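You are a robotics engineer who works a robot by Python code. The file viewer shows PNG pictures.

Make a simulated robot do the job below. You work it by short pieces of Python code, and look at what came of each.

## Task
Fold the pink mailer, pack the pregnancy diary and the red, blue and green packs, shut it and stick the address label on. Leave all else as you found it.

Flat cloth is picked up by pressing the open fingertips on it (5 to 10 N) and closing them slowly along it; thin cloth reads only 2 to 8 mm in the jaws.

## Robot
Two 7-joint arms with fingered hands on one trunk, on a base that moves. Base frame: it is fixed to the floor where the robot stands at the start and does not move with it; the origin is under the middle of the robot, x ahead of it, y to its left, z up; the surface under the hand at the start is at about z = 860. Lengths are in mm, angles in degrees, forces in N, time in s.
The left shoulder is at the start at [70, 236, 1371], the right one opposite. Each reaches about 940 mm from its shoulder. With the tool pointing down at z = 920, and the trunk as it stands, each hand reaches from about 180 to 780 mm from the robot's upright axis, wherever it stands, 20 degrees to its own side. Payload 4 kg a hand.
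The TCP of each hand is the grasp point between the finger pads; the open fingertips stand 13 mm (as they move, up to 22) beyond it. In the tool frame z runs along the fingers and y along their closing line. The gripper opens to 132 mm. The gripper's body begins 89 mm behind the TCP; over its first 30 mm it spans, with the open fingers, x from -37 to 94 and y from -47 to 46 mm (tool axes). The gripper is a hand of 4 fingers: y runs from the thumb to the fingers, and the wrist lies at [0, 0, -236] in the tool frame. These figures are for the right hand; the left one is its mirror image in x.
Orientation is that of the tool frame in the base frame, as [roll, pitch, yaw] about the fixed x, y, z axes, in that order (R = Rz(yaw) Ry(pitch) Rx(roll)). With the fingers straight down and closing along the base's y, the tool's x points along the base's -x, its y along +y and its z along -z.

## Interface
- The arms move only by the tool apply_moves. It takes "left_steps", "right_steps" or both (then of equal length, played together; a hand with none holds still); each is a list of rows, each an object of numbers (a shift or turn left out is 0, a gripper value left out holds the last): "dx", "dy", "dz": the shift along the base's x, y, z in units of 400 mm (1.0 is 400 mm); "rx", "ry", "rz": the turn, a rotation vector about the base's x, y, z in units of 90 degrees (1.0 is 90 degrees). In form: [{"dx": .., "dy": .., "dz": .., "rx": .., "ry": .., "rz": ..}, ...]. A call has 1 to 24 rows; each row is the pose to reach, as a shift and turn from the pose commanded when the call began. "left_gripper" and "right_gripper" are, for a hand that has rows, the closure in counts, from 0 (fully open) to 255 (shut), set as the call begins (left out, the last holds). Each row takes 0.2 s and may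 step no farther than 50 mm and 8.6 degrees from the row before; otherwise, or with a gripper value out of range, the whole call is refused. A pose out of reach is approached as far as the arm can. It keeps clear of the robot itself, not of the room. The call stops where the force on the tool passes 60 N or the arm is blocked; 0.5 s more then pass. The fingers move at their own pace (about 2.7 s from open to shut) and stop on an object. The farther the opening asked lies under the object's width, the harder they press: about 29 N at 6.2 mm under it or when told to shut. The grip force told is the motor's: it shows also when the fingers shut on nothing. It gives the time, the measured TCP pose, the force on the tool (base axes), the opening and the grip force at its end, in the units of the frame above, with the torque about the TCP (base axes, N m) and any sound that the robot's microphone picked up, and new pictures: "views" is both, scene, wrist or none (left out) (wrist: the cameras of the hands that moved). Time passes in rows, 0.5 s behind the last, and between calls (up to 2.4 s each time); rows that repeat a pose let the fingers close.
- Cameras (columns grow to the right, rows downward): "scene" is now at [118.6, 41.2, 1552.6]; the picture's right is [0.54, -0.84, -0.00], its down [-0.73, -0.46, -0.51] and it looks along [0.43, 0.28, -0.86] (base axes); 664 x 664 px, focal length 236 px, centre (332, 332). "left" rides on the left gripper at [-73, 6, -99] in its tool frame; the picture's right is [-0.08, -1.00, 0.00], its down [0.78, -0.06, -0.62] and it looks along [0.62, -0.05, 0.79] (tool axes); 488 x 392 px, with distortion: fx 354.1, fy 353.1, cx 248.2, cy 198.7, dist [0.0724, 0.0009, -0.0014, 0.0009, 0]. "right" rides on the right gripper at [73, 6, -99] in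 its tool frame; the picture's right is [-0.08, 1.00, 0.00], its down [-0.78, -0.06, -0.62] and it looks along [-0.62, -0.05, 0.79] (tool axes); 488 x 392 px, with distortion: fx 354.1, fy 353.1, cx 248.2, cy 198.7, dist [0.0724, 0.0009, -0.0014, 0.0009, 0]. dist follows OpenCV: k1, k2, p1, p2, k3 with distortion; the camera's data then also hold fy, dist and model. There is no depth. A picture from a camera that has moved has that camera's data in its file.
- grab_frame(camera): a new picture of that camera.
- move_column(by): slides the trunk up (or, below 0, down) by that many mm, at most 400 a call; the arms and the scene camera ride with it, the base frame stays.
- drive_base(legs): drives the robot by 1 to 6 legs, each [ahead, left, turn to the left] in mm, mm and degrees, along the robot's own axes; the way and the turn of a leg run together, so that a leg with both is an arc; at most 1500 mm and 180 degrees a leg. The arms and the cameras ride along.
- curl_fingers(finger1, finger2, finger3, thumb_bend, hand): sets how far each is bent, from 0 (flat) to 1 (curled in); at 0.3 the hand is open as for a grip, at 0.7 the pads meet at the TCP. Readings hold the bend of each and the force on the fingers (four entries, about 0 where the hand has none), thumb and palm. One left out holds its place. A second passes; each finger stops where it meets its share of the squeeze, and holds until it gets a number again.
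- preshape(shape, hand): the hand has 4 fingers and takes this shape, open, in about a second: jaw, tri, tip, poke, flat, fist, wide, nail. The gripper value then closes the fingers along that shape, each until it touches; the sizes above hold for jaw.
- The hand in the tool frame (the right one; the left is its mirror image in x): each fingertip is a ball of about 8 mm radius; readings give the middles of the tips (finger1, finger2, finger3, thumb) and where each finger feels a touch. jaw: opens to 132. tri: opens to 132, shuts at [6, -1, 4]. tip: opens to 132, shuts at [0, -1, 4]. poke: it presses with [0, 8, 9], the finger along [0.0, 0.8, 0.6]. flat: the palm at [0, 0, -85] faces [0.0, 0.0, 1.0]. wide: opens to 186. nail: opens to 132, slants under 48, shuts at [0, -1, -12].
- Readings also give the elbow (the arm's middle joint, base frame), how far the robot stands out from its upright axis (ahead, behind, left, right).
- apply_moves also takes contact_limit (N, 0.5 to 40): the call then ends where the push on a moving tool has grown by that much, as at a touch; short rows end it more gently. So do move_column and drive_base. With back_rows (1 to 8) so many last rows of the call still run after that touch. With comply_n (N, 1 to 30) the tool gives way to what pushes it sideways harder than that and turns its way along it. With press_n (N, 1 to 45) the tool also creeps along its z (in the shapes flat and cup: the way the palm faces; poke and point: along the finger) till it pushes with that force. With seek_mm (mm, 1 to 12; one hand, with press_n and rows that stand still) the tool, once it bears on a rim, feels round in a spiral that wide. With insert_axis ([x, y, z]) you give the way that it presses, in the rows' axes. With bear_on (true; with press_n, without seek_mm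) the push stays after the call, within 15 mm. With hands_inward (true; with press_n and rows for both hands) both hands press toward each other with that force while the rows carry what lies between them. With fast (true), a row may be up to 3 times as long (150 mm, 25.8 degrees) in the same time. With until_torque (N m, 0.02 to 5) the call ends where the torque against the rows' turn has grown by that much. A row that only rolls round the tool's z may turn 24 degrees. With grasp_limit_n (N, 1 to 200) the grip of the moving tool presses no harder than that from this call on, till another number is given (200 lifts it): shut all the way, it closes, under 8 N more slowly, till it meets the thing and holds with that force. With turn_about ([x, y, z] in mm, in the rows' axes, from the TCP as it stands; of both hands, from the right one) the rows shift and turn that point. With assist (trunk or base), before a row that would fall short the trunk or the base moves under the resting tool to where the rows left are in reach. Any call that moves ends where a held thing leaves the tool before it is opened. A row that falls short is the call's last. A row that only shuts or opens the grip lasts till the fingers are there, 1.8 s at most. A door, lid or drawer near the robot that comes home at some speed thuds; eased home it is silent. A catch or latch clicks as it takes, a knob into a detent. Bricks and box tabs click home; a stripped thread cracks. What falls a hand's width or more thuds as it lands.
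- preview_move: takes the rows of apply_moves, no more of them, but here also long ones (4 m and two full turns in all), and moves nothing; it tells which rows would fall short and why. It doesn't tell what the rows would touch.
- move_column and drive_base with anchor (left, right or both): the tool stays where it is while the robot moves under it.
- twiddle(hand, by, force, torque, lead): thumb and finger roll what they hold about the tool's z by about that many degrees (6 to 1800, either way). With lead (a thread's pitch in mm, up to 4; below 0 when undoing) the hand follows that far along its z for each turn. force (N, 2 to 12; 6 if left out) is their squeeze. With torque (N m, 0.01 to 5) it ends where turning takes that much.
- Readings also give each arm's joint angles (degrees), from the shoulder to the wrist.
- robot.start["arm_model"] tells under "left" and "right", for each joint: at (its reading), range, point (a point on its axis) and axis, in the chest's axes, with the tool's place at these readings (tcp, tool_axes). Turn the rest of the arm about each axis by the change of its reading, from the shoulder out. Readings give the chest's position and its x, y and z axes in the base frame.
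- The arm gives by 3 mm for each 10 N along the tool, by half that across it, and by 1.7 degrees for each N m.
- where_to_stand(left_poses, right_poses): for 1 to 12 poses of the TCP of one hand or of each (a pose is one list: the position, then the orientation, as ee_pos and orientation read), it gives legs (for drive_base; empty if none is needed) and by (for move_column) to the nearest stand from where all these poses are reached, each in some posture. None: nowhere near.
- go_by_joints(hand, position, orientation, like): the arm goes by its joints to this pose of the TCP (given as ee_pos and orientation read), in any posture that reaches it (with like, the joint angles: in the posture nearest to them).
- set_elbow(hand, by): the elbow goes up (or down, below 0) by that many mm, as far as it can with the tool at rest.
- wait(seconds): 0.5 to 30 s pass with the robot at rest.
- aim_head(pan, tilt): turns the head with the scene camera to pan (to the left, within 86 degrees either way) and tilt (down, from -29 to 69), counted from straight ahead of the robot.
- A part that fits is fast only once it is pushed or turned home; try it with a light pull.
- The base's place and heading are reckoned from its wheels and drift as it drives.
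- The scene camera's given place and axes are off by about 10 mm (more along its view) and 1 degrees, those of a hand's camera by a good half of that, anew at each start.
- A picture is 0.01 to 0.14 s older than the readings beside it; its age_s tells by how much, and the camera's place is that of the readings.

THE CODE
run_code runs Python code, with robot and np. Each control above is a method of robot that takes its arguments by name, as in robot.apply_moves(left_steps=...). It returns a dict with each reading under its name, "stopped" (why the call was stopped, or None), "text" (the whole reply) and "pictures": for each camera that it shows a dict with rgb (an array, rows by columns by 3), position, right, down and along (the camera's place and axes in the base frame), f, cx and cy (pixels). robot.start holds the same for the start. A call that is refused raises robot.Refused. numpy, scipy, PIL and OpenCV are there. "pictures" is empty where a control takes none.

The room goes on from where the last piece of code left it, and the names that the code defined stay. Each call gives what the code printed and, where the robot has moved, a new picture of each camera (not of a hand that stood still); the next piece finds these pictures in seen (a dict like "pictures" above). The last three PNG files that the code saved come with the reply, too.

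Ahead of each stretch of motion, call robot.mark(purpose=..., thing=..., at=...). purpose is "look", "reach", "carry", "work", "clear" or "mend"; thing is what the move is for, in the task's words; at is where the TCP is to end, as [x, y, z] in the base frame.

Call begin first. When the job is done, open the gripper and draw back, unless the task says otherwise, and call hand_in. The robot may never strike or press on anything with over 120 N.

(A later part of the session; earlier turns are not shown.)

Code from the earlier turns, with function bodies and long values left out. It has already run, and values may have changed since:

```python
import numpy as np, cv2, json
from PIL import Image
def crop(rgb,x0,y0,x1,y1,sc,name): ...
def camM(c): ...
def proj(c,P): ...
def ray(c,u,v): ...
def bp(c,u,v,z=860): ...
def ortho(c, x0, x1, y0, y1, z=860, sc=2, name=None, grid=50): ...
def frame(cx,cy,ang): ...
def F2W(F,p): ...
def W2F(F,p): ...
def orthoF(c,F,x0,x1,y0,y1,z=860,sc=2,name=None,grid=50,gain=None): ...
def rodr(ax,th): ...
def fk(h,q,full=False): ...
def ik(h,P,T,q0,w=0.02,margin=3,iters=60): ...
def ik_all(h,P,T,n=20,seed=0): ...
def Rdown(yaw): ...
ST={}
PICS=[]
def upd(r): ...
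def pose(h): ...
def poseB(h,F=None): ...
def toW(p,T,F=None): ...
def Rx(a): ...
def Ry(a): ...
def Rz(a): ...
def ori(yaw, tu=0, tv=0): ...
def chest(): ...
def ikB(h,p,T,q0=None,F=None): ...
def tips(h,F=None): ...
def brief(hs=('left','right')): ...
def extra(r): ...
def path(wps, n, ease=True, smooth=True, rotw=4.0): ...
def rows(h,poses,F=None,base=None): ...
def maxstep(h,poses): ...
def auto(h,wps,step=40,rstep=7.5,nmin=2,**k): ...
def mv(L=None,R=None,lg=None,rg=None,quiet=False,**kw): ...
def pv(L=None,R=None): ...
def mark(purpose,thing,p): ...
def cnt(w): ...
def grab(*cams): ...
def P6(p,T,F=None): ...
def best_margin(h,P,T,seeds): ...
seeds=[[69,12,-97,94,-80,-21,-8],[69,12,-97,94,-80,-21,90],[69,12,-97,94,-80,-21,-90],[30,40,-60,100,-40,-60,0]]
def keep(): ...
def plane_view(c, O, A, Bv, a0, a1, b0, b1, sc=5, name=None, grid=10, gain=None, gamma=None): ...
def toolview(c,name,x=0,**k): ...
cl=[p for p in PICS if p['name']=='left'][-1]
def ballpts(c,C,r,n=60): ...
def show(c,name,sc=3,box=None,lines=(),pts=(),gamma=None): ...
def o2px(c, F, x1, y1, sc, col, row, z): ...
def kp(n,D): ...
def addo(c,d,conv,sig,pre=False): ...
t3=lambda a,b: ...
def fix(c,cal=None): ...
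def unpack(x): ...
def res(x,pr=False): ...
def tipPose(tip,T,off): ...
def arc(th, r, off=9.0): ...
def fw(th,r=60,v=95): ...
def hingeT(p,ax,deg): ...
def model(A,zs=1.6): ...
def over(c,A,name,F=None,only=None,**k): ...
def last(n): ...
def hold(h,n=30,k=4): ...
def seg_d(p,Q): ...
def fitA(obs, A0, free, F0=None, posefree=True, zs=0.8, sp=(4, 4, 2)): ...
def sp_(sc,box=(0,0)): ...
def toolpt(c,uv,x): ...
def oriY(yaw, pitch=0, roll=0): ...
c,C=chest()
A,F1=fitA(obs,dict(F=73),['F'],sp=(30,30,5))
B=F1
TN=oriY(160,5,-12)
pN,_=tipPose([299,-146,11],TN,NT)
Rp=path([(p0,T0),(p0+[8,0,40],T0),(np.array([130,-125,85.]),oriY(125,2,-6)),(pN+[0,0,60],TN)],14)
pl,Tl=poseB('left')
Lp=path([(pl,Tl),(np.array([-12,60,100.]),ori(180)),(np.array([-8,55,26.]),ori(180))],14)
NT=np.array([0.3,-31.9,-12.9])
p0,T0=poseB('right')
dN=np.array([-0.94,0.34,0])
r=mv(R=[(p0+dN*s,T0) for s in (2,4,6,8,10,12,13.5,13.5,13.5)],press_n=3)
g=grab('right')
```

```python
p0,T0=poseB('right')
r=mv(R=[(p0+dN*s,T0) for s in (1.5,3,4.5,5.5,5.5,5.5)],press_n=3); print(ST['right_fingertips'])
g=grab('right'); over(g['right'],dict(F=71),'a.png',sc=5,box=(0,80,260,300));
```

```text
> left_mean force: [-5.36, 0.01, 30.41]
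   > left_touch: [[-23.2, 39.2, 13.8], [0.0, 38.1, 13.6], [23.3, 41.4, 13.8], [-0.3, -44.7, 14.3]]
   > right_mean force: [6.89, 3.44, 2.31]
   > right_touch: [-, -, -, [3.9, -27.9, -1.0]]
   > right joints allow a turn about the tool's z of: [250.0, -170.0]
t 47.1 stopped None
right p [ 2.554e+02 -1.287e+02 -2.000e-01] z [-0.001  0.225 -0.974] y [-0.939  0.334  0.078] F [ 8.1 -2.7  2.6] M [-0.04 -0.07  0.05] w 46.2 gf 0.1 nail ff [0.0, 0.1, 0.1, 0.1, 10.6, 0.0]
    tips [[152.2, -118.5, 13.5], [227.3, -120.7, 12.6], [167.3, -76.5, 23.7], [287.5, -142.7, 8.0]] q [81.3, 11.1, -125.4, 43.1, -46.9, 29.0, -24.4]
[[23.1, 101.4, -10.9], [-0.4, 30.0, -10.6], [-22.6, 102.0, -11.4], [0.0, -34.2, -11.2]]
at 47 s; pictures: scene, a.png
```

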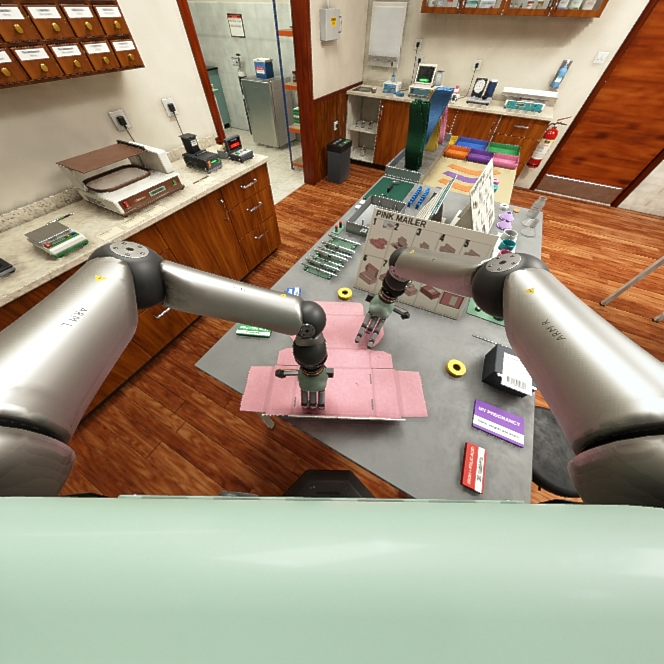

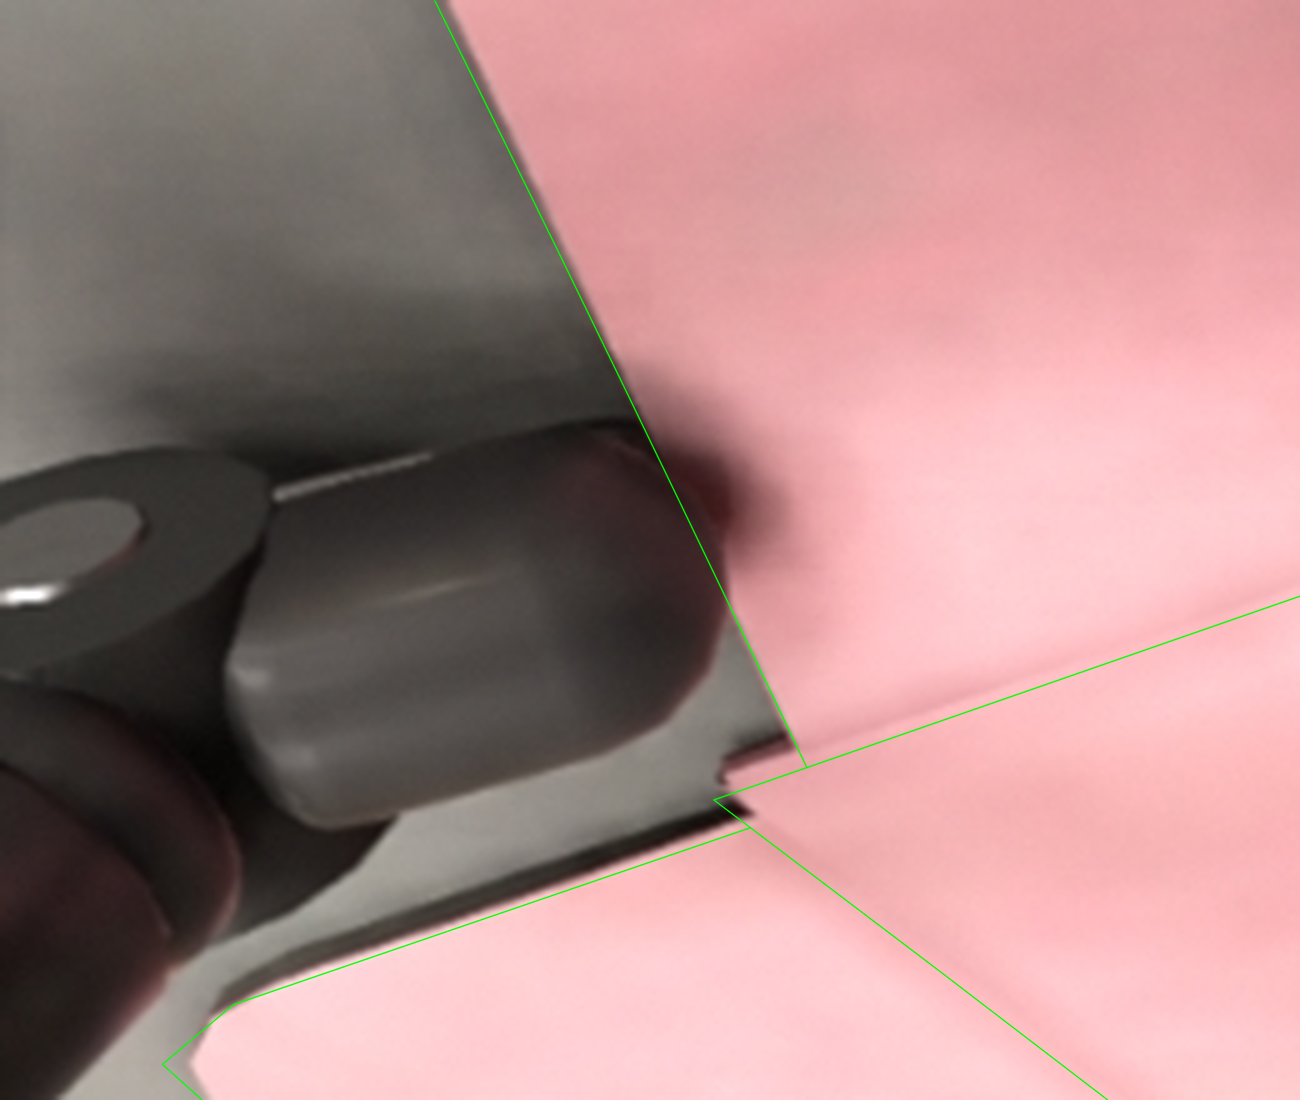

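```python
Rs_=[p for p in PICS if p['name']=='right']
ims=[]
for c_ in Rs_[-3:]:
    a=np.asarray(c_['rgb'])[145:225,95:185].astype(float); a=(255*(a/255)**0.45).astype(np.uint8)
    ims.append(np.array(Image.fromarray(a).resize((90*6,80*6),Image.BICUBIC)))
Image.fromarray(np.concatenate(ims,1)).save('a.png')
c_=Rs_[-3]; cc=fix(c_); P,T=c_['tcp']
plane_view(cc,P+5.5*T[:,0],T[:,1],T[:,2],-65,-10,-35,10,20,'b.png',gamma=0.5,grid=5)
c_=cl; cc=fix(c_); P,T=c_['tcp']
plane_view(cc,P-5.5*T[:,0],T[:,1],T[:,2],-65,-10,-35,10,20,'c.png',gamma=0.5,grid=5);
```

```text
at 47 s; pictures: a.png, b.png, c.png
```

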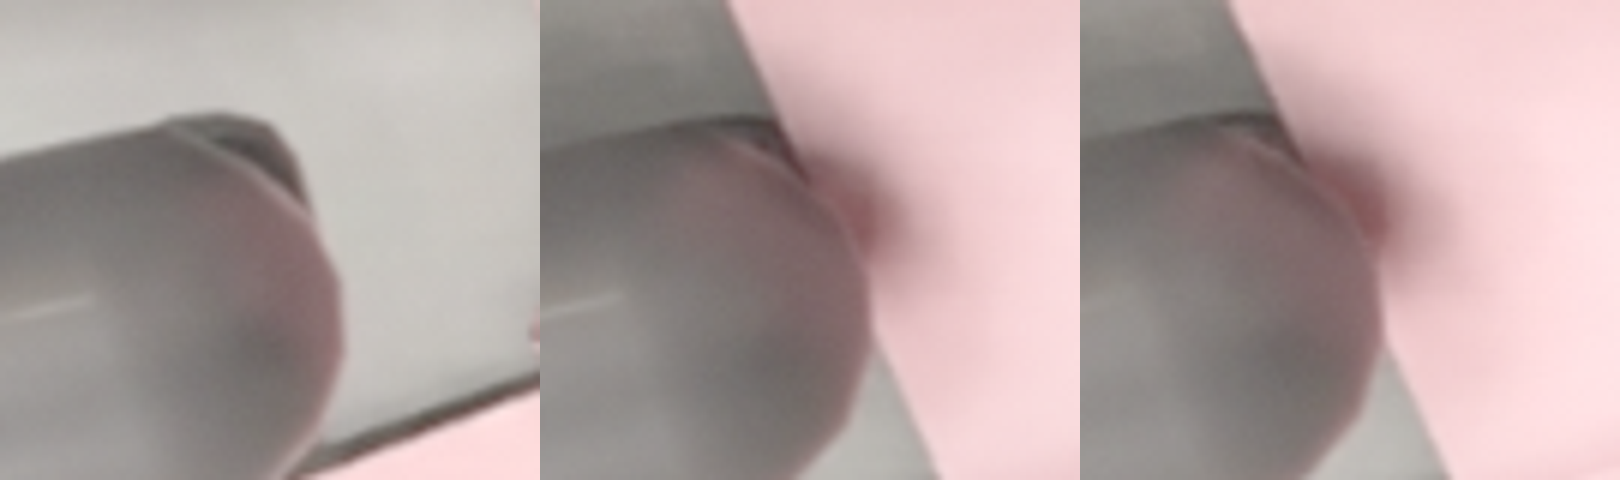

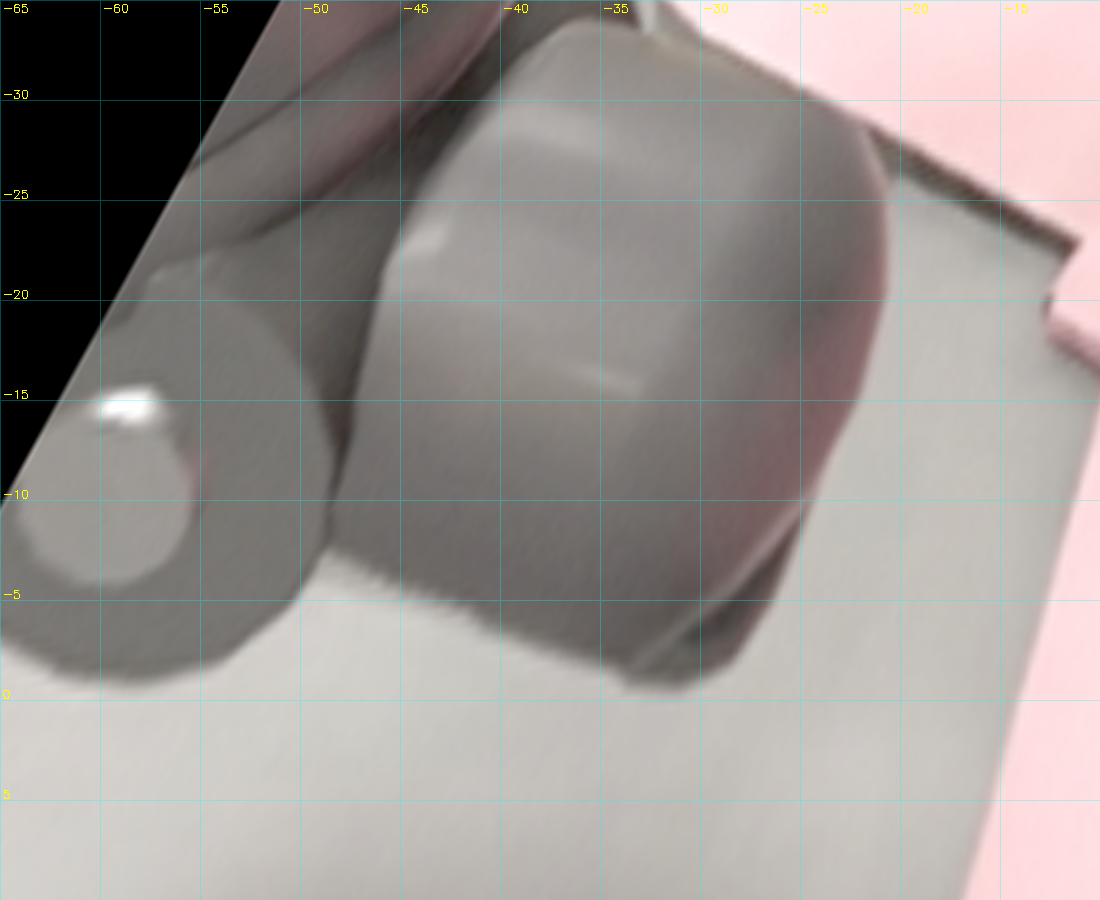

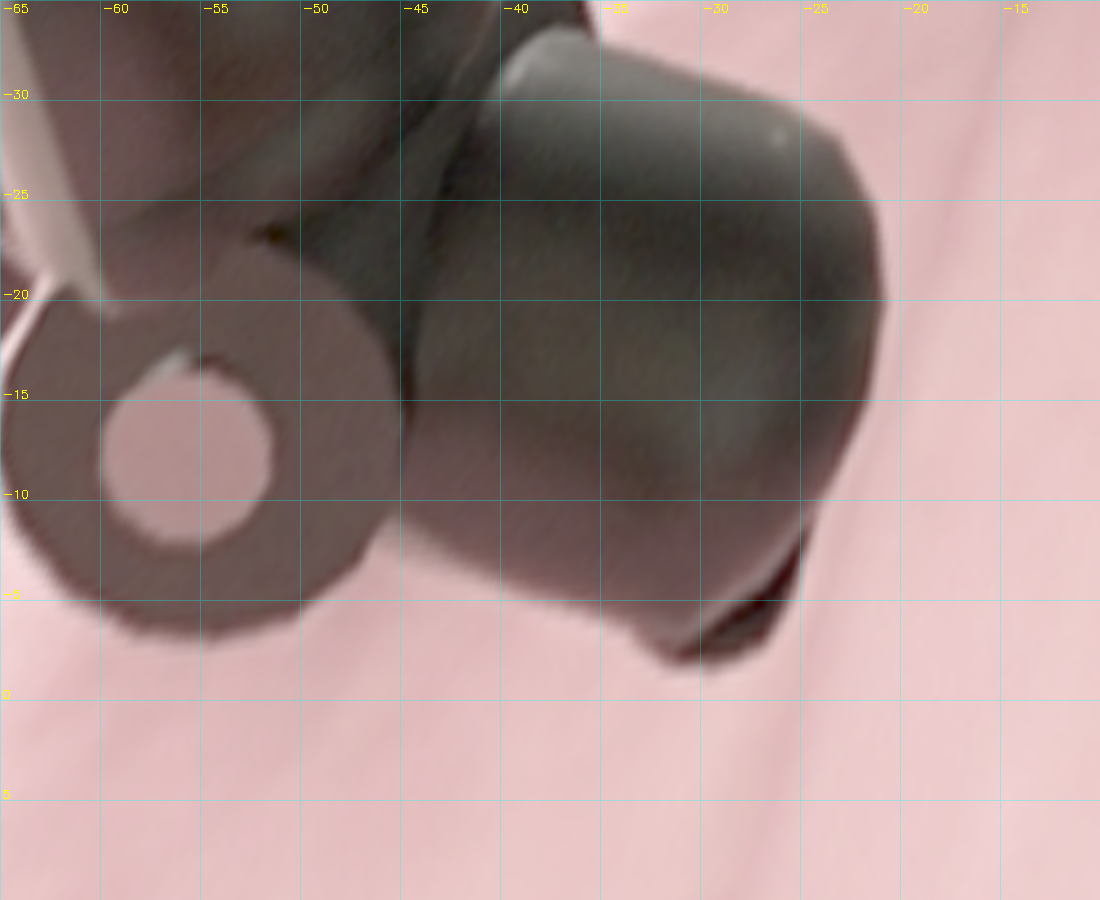

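```python
def rel(h,shifts,rots=None,**kw):
    p0,T0=poseB(h)
    ps=[(p0+np.asarray(s,float),(rots[i] if rots is not None else np.eye(3))@T0) for i,s in enumerate(shifts)]
    return mv(**{'L' if h=='left' else 'R':ps},**kw)
RB=205.
def bsh(a,b): # shift of the flap edge from angle a to b
    a,b=np.radians([a,b]); return np.array([RB*(np.cos(b)-np.cos(a)),0,RB*(np.sin(b)-np.sin(a))])
r=rel('right',[bsh(0,t) for t in (0.6,1.5,3,5,7,8,8)]); print(ST['right_fingertips'])
```

```text
> left_touch: [[-22.3, 38.9, 14.2], [0.8, 39.3, 14.4], [24.0, 33.5, 14.1], [1.3, -43.9, 13.6]]
   > right_touch: [-, -, -, [5.9, -27.0, -1.2]]
   > right joints allow a turn about the tool's z of: [240.0, -170.0]
t 49.0 stopped None
right p [ 254.4 -130.2   27.7] z [-0.001  0.225 -0.974] y [-0.939  0.334  0.078] F [11.4 -5.5  0.9] M [-0.06 -0.04  0.07] w 46.4 gf 0.2 nail ff [0.0, 0.0, 0.0, 0.0, 12.1, 0.1]
    tips [[151.0, -119.7, 41.9], [226.4, -122.2, 40.5], [166.4, -78.0, 51.6], [285.4, -142.3, 34.5]] q [84.8, 14.4, -123.3, 49.9, -49.3, 26.5, -23.4]
[[22.9, 101.7, -11.4], [-0.4, 30.0, -10.6], [-22.6, 102.0, -11.4], [-1.0, -32.6, -9.4]]
at 49 s; pictures: scene, right
```

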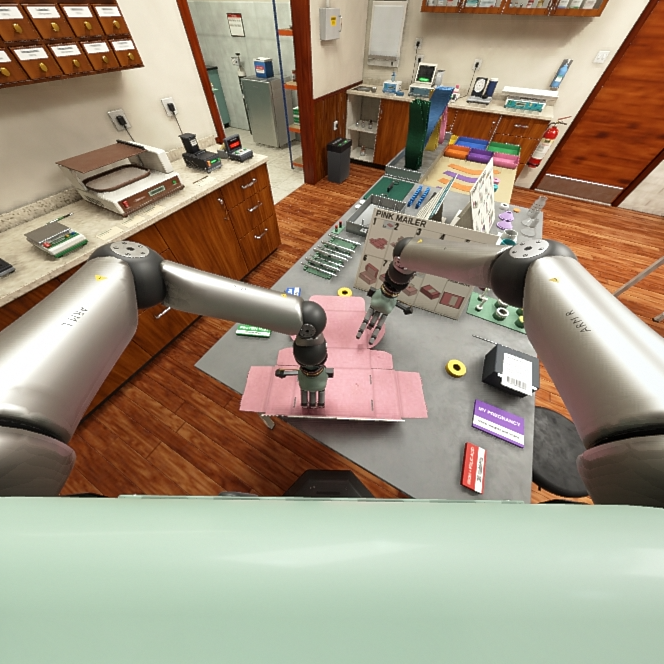

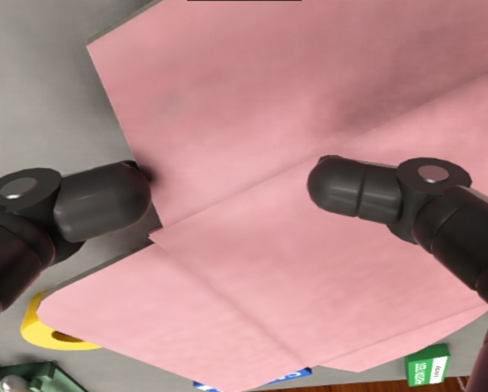

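```python
keep()
def rad(t): t=np.radians(t); return np.array([np.cos(t),0,np.sin(t)])
ts=(9.5,13,18,23,27.5,30,30); es=(0.5,1.2,1.6,1.8,1.8,1.8,1.8)
r=rel('right',[bsh(8,t)+e*rad(t) for t,e in zip(ts,es)]); print(ST['right_fingertips'])
g=grab('right','scene','left')
over(g['scene'],dict(F=71,B=24,lid=10),'a.png',sc=6,box=(220,250,440,450));over(g['right'],dict(F=71,B=24,lid=10),'b.png',sc=2.4);
```

```text
> left_touch: [[-23.9, 36.5, 14.1], [-0.9, 38.0, 13.6], [21.5, 40.1, 13.7], [-0.9, -45.1, 13.9]]
   > right joints allow a turn about the tool's z of: [210.0, -170.0]
t 51.7 stopped None
right p [ 225.2 -126.   102.3] z [-0.008  0.225 -0.974] y [-0.939  0.334  0.085] F [ 0.9 -0.1  0.2] M [ 0.02  0.01 -0.05] w 41.1 gf 0.0 nail ff [0.1, 0.0, 0.1, 0.0, 0.0, 0.0]
    tips [[122.0, -115.5, 117.3], [197.3, -118.0, 115.3], [137.4, -73.8, 126.8], [253.7, -139.1, 112.6]] q [93.3, 22.6, -118.3, 67.9, -55.7, 21.5, -18.6]
[[22.9, 101.7, -11.4], [-0.4, 30.0, -10.6], [-22.6, 102.0, -11.4], [0.0, -30.2, -13.2]]
at 52 s; pictures: scene, right, a.png, b.png
```

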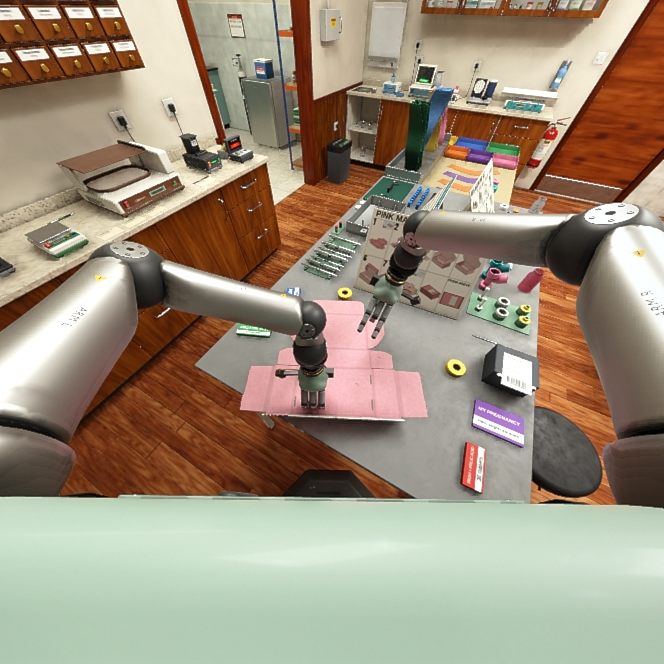

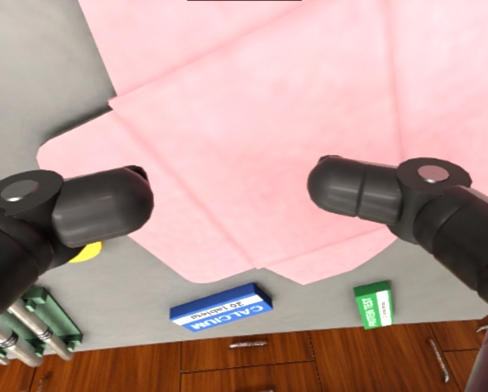

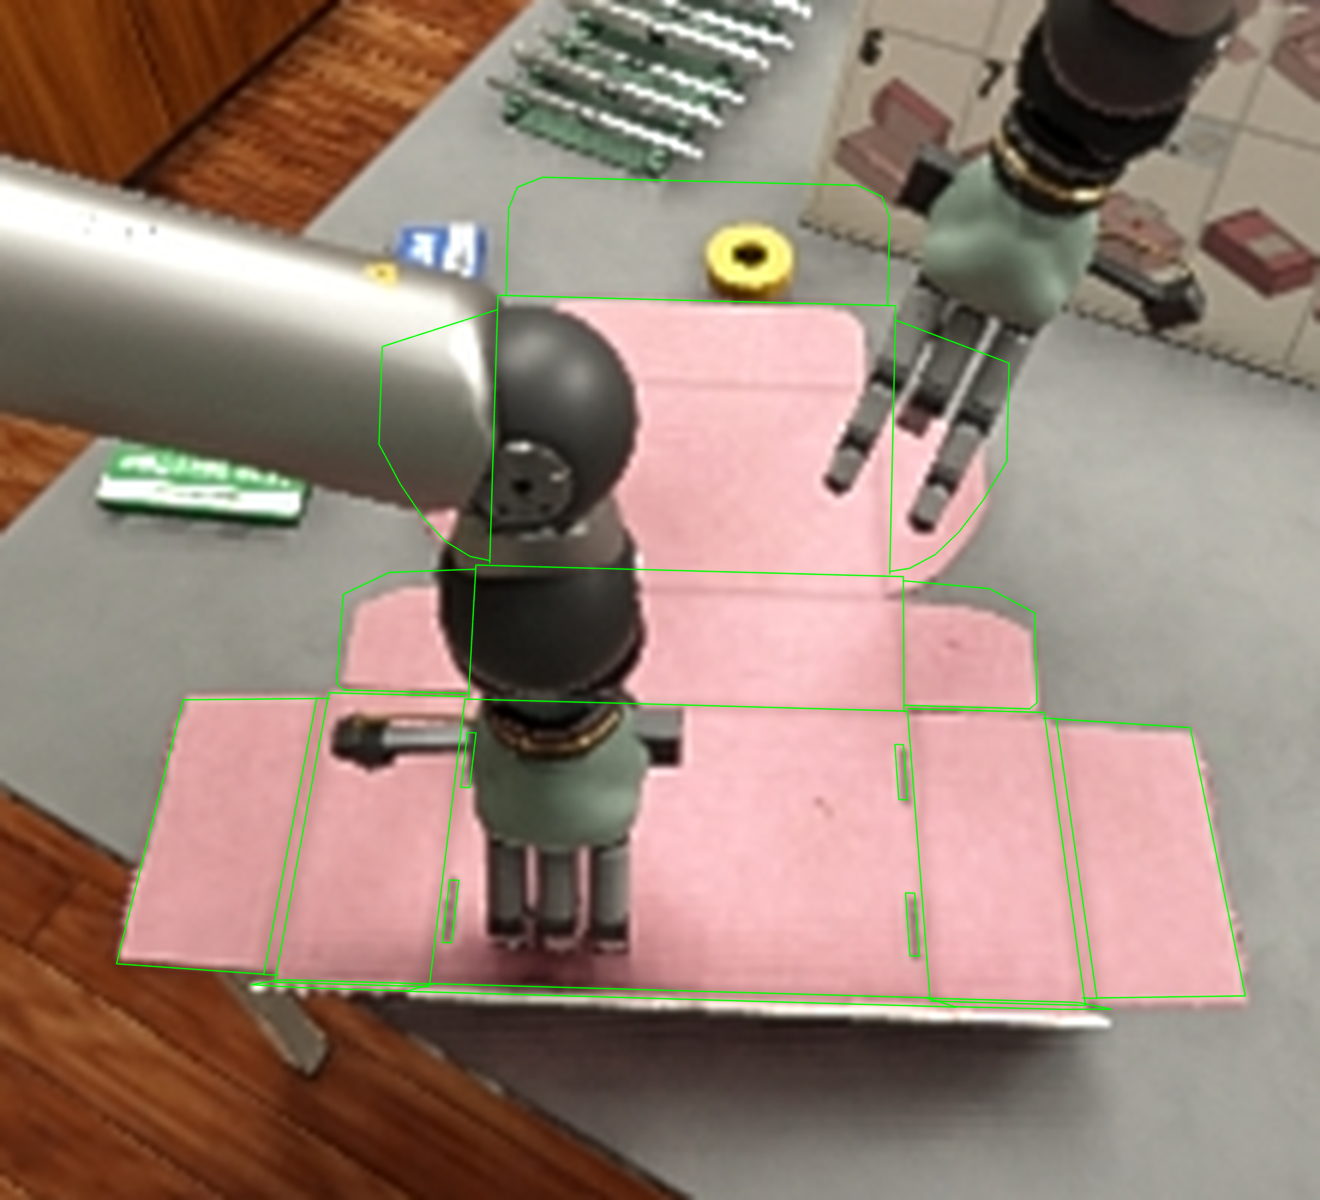

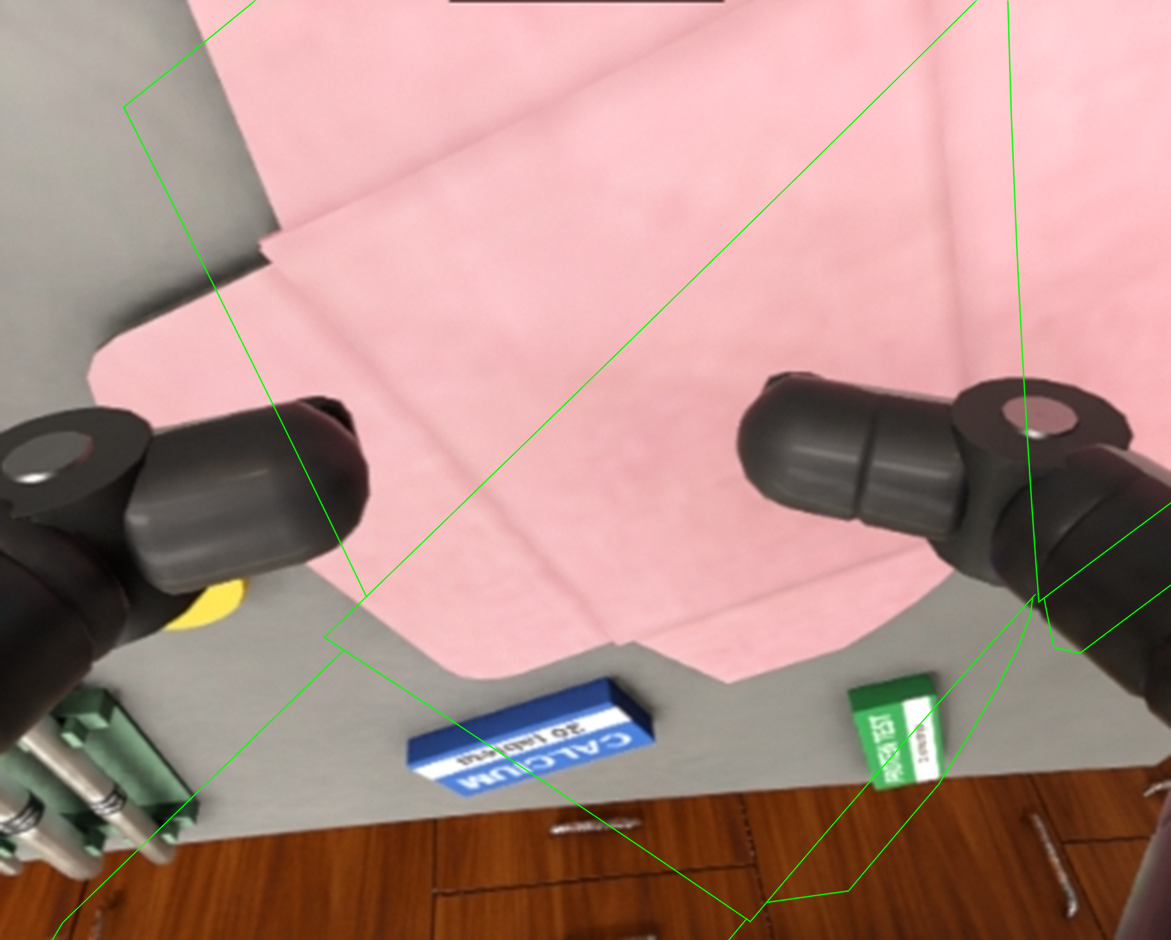

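```python
mark('mend','pink mailer front wall',[-96,45,50])
pl,Tl=poseB('left'); pr,Tr=poseB('right')
TN=oriY(155,5,-12)
ph,_=tipPose([296,-152,88],TN,NT)
Lp=path([(pl,Tl),(pl+[-6,0,45],Tl),(np.array([-45,48,100.]),ori(180,4)),(np.array([-92,45,104.]),ori(180,8))],9)
Rp=path([(pr,Tr),(ph,TN)],9)
print(maxstep('left',Lp)); r=mv(L=Lp,R=Rp)
g=grab('right','scene','left')
over(g['left'],dict(F=67),'a.png',sc=2.6);over(g['right'],dict(F=67),'b.png',sc=2.4);
```

```text
(np.float64(22.737833318397684), np.float64(1.7953472680863782))
   > left joints allow a turn about the tool's z of: [200.0, -140.0]
   > right joints allow a turn about the tool's z of: [230.0, -170.0]
t 54.6 stopped None
left p [-91.7  46.   91.7] z [ 0.146 -0.001 -0.989] y [-0.989 -0.008 -0.146] F [-0.4  0.5  0.4] M [-0.03  0.01  0.02] w 59.7 gf 0.0 jaw ff [0.0, 0.0, 0.0, 0.1, 0.0, 0.1]
    tips [[-129.4, 68.5, 81.1], [-128.3, 45.2, 80.2], [-128.3, 22.1, 82.2], [-50.5, 46.9, 94.1]] q [93.1, 7.1, -117.5, 128.9, -70.5, -21.7, 28.8]
right p [ 267.6 -135.9   78.5] z [ 0.006  0.231 -0.973] y [-0.903  0.419  0.094] F [0.4 0.5 1. ] M [-0.02 -0.02  0.01] w 41.1 gf 0.0 nail ff [0.0, 0.0, 0.0, 0.1, 0.0, 0.0]
    tips [[165.9, -116.0, 94.3], [240.7, -125.4, 91.7], [185.2, -76.0, 103.9], [294.8, -151.6, 88.5]] q [89.1, 15.8, -121.6, 51.1, -53.3, 28.1, -19.6]
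at 55 s; pictures: scene, right, left, a.png, b.png
```

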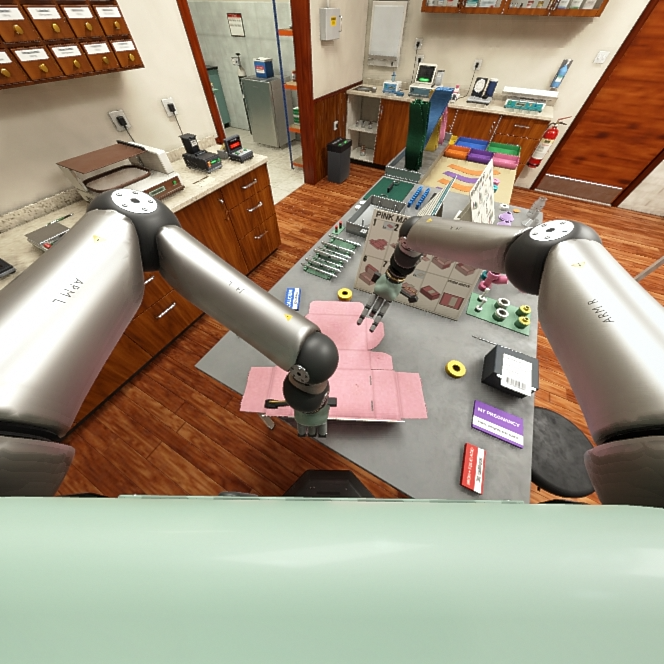

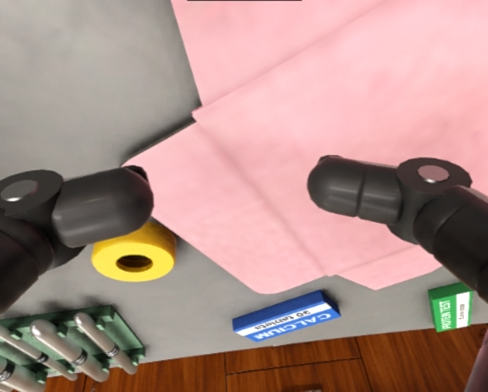

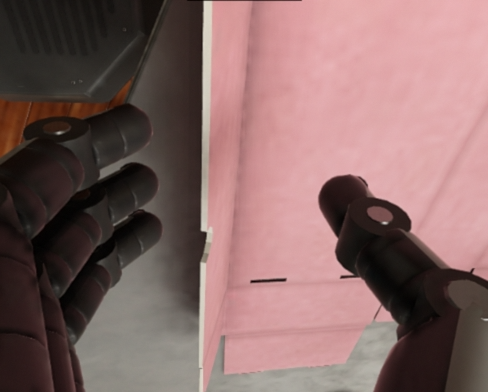

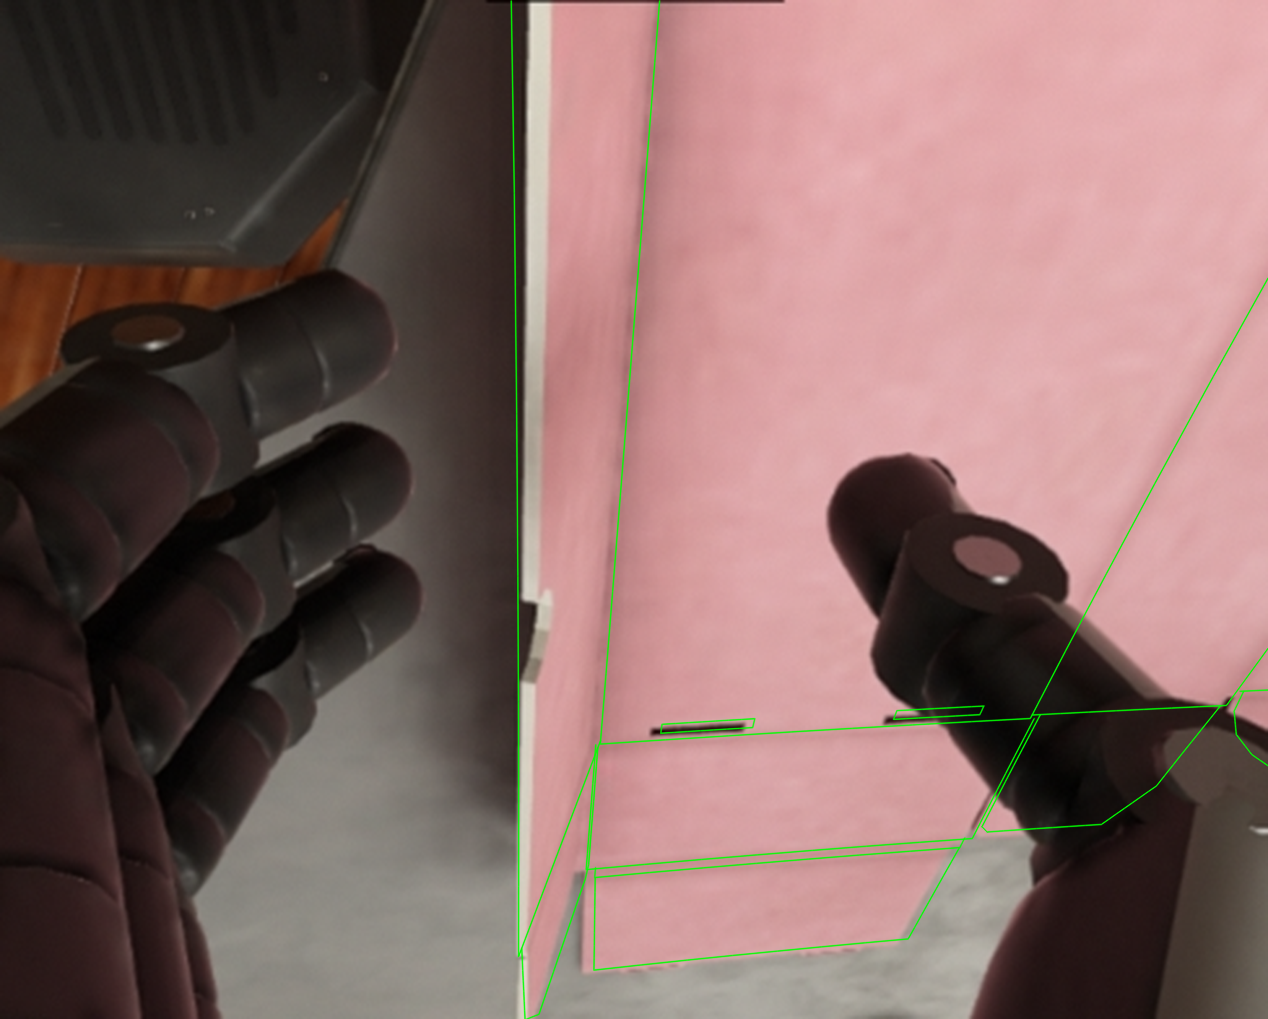

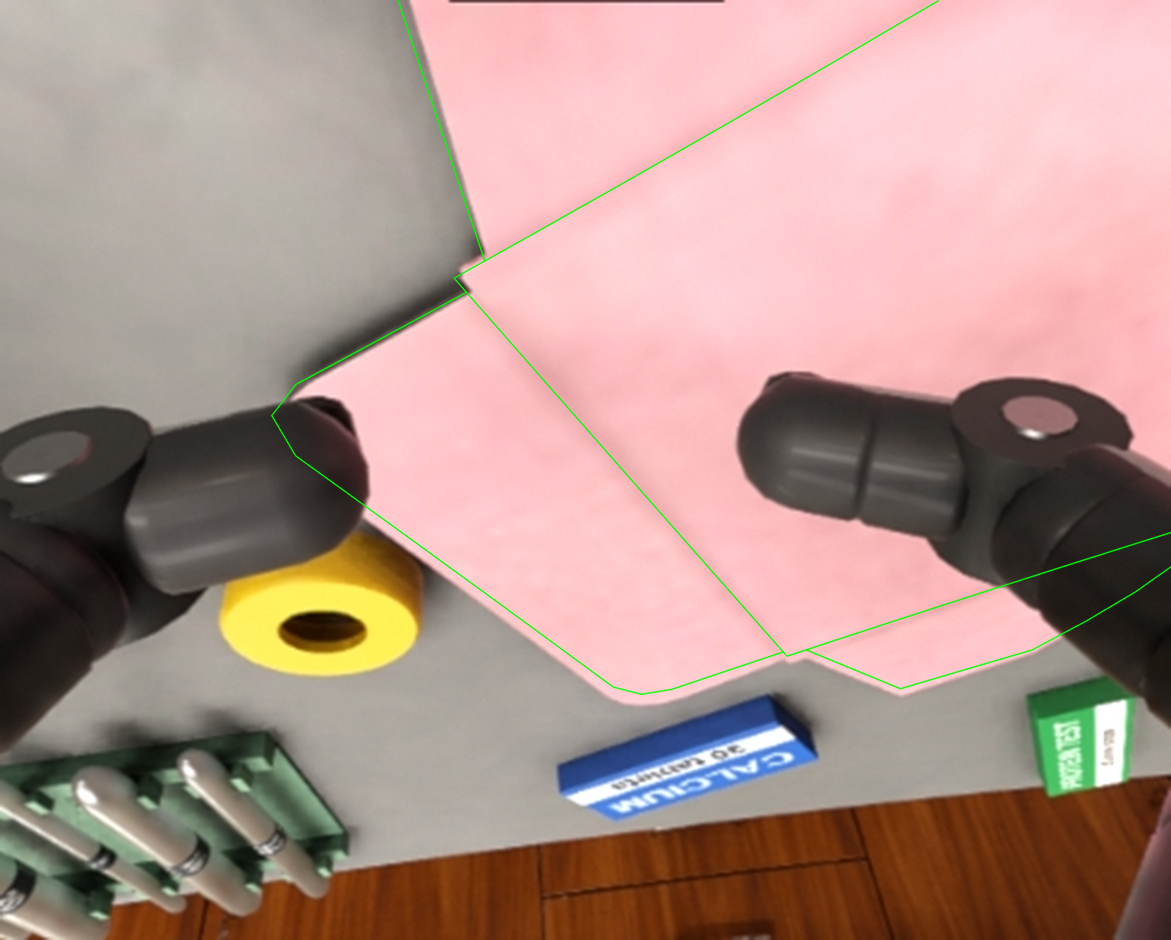

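```python
def cmdpose(h):
    P,T=pose(h); f=np.array(ST[h+'_ft_force'],float)
    if np.linalg.norm(f)>2.5:
        fz=f@T[:,2]; P=P-(0.38*fz*T[:,2]+0.2*(f-fz*T[:,2]))
    return P,T
def cmdB(h):
    P,T=cmdpose(h); return W2F(B,P),B['R'].T@T
def mv(L=None,R=None,lg=None,rg=None,quiet=False,raw=False,**kw):
    if L is not None and R is not None:
        n=max(len(L),len(R)); L=list(L)+[L[-1]]*(n-len(L)); R=list(R)+[R[-1]]*(n-len(R))
    a={}; bs=pose if raw else cmdpose
    if L is not None: a['left_steps']=rows('left',L,base=bs('left'))
    if R is not None: a['right_steps']=rows('right',R,base=bs('right'))
    if lg is not None: a['left_gripper']=int(lg)
    if rg is not None: a['right_gripper']=int(rg)
    r=upd(robot.apply_moves(**a,**kw)); extra(r)
    if not quiet: brief([h for h,x in (('left',L),('right',R)) if x is not None])
    return r
def rel(h,shifts,rots=None,**kw):
    p0,T0=poseB(h)
    ps=[(p0+np.asarray(s,float),(rots[i] if rots is not None else np.eye(3))@T0) for i,s in enumerate(shifts)]
    return mv(**{'L' if h=='left' else 'R':ps},raw=True,**kw)
def extra(r):
    known=('t:','left_','right_','trunk travel','robot x','stands out','chest','head pan')
    for l in r['text'].split('\n'):
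        if 'joints allow' in l: continue
        if l.strip() and (not l.startswith(known) or 'touch' in l or 'mean' in l): print('   >',l)
cL,cR=g['left'],g['right']; s=sp_(2.6); s2=sp_(2.4)
obs=[(cL,'F',(1,2),s(540,10)),(cL,'F',(1,2),s(531,590)),(cL,'F',(1,2),s(524,940)),(cL,'slotFR',1,s(651,728)),(cL,'slotFR',0,s(745,723)),(cL,'slotBR',0,s(886,716)),(cL,'iR',1,s(582,972)),(cL,'base',(0,1),s(650,100),1.6),(cR,'dR',7,s2(485,250),1.6),(cR,'dR',(6,7),s2(410,5),1.6)]
A,F1=fitA(obs,dict(F=68),['F'],sp=(10,10,3))
```

```text
pose [-1.8 -1.5 -0.4] {'F': np.float64(71.1)} res [ 0.2 -0.2 -0.1  0.7 -0.4  0.3 -0.5  0.5 -0.6  0.6 -0.6  1.3 -0.1 -2.2
 -0.1]
at 55 s; pictures: none, as the robot has not moved
```

```python
B=F1
r=upd(robot.curl_fingers(hand='right',finger2=0.02)); extra(r); print(ST['right_fingertips'],ST['right_bend'])
pg=np.array([-94,45,53.]); Tg=ori(180,10)
r=mv(L=path([poseB('left'),(pg,Tg)],4)+[(pg,Tg)]*4,lg=255,grasp_limit_n=12)
```

```text
> left_mean force: [0.25, -0.1, 0.04]
   > right_mean force: [-0.05, 0.09, 0.23]
[[22.9, 101.7, -11.4], [0.2, 53.6, -2.2], [-22.6, 102.0, -11.4], [0.4, -30.4, -11.5]] [0.01, 0.42, 0.01, 0.42]
   > left_mean force: [0.09, -0.17, 0.02]
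   > right_mean force: [-0.29, -0.01, 0.29]
t 58.0 stopped None
left p [-93.9  45.7  54.2] z [ 0.168  0.001 -0.986] y [-0.986  0.003 -0.168] F [ 0.3 -0.6  0. ] M [-0.02 -0.01 -0.03] w 4.3 gf 0.1 jaw ff [0.0, 0.4, 0.1, 0.0, 0.0, 0.0]
    tips [[-104.2, 69.2, 47.6], [-99.7, 45.7, 47.0], [-99.9, 22.9, 47.3], [-78.9, 45.8, 52.5]] q [88.4, 5.1, -121.4, 125.4, -69.1, -28.0, 26.9]
at 58 s; pictures: scene, right, left
```

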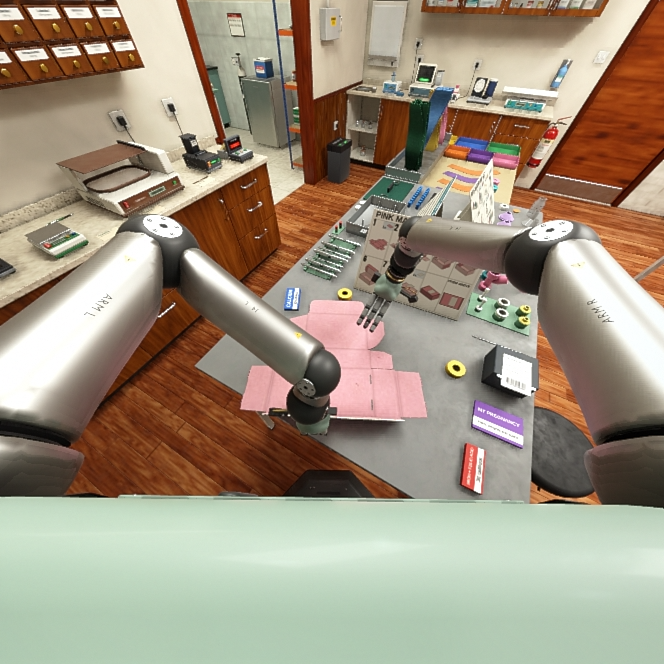

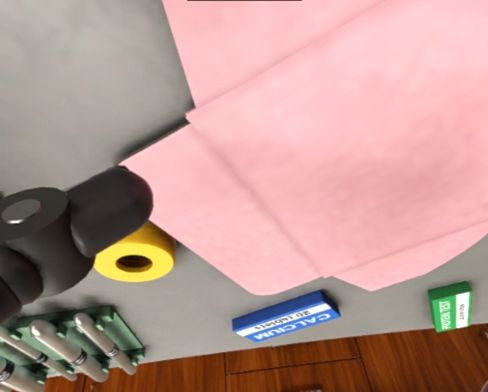

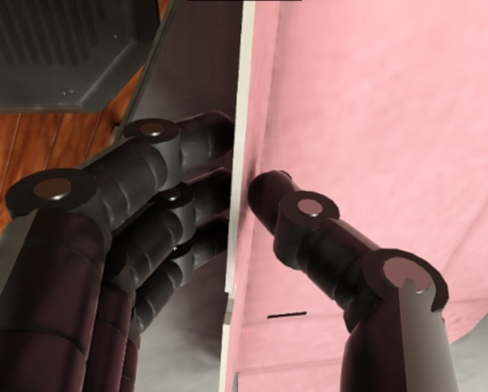

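```python
keep(); print(ST['right_fingertips'],ST['right_bend'])
pg,Tg=poseB('left')
def rollp(a,p=pg,T=Tg):
    R=Rx(-a); piv=np.array([0,135.,0]); return (piv+R@(p-piv),R@T)
print(rollp(11)[0])
r=mv(L=[rollp(a) for a in (0,0,1,3.5,7,10,11,11)])
print(ST['right_fingertips'])
g=grab('right','scene','left')
over(g['right'],dict(F=71,tilt=(-11,0,24)),'b.png',sc=2.4); over(g['scene'],dict(F=71,tilt=(-11,0,24)),'a.png',sc=6,box=(220,270,440,450));
```

```text
[[22.9, 101.7, -11.4], [-0.3, 93.8, -5.7], [-22.6, 102.0, -11.4], [-0.7, -30.6, -12.8]] [0.01, 0.11, 0.01, 0.42]
[-93.85111368  57.64700877  70.25034322]
   > left_touch: [[-22.8, -0.9, 3.0], [-0.2, -1.4, 5.2], [23.1, -0.2, 5.2], [0.7, -4.6, 3.9]]
t 60.0 stopped None
left p [-94.3  58.8  70.7] z [ 0.172 -0.186 -0.967] y [-0.985 -0.023 -0.171] F [ 0.4  1.1 -0.4] M [ 0.1   0.01 -0.04] w 0.2 gf 11.7 jaw ff [1.3, 4.8, 4.1, 0.0, 10.3, 0.0]
    tips [[-98.9, 81.3, 61.2], [-98.5, 58.0, 63.7], [-99.1, 34.9, 68.3], [-82.9, 59.2, 70.4]] q [88.5, 20.5, -121.8, 133.5, -57.4, -35.4, 13.4]
[[22.9, 101.7, -11.4], [-0.6, 101.9, -11.9], [-22.6, 102.0, -11.4], [-0.7, -30.6, -12.8]]
at 60 s; pictures: scene, left, b.png, a.png
```

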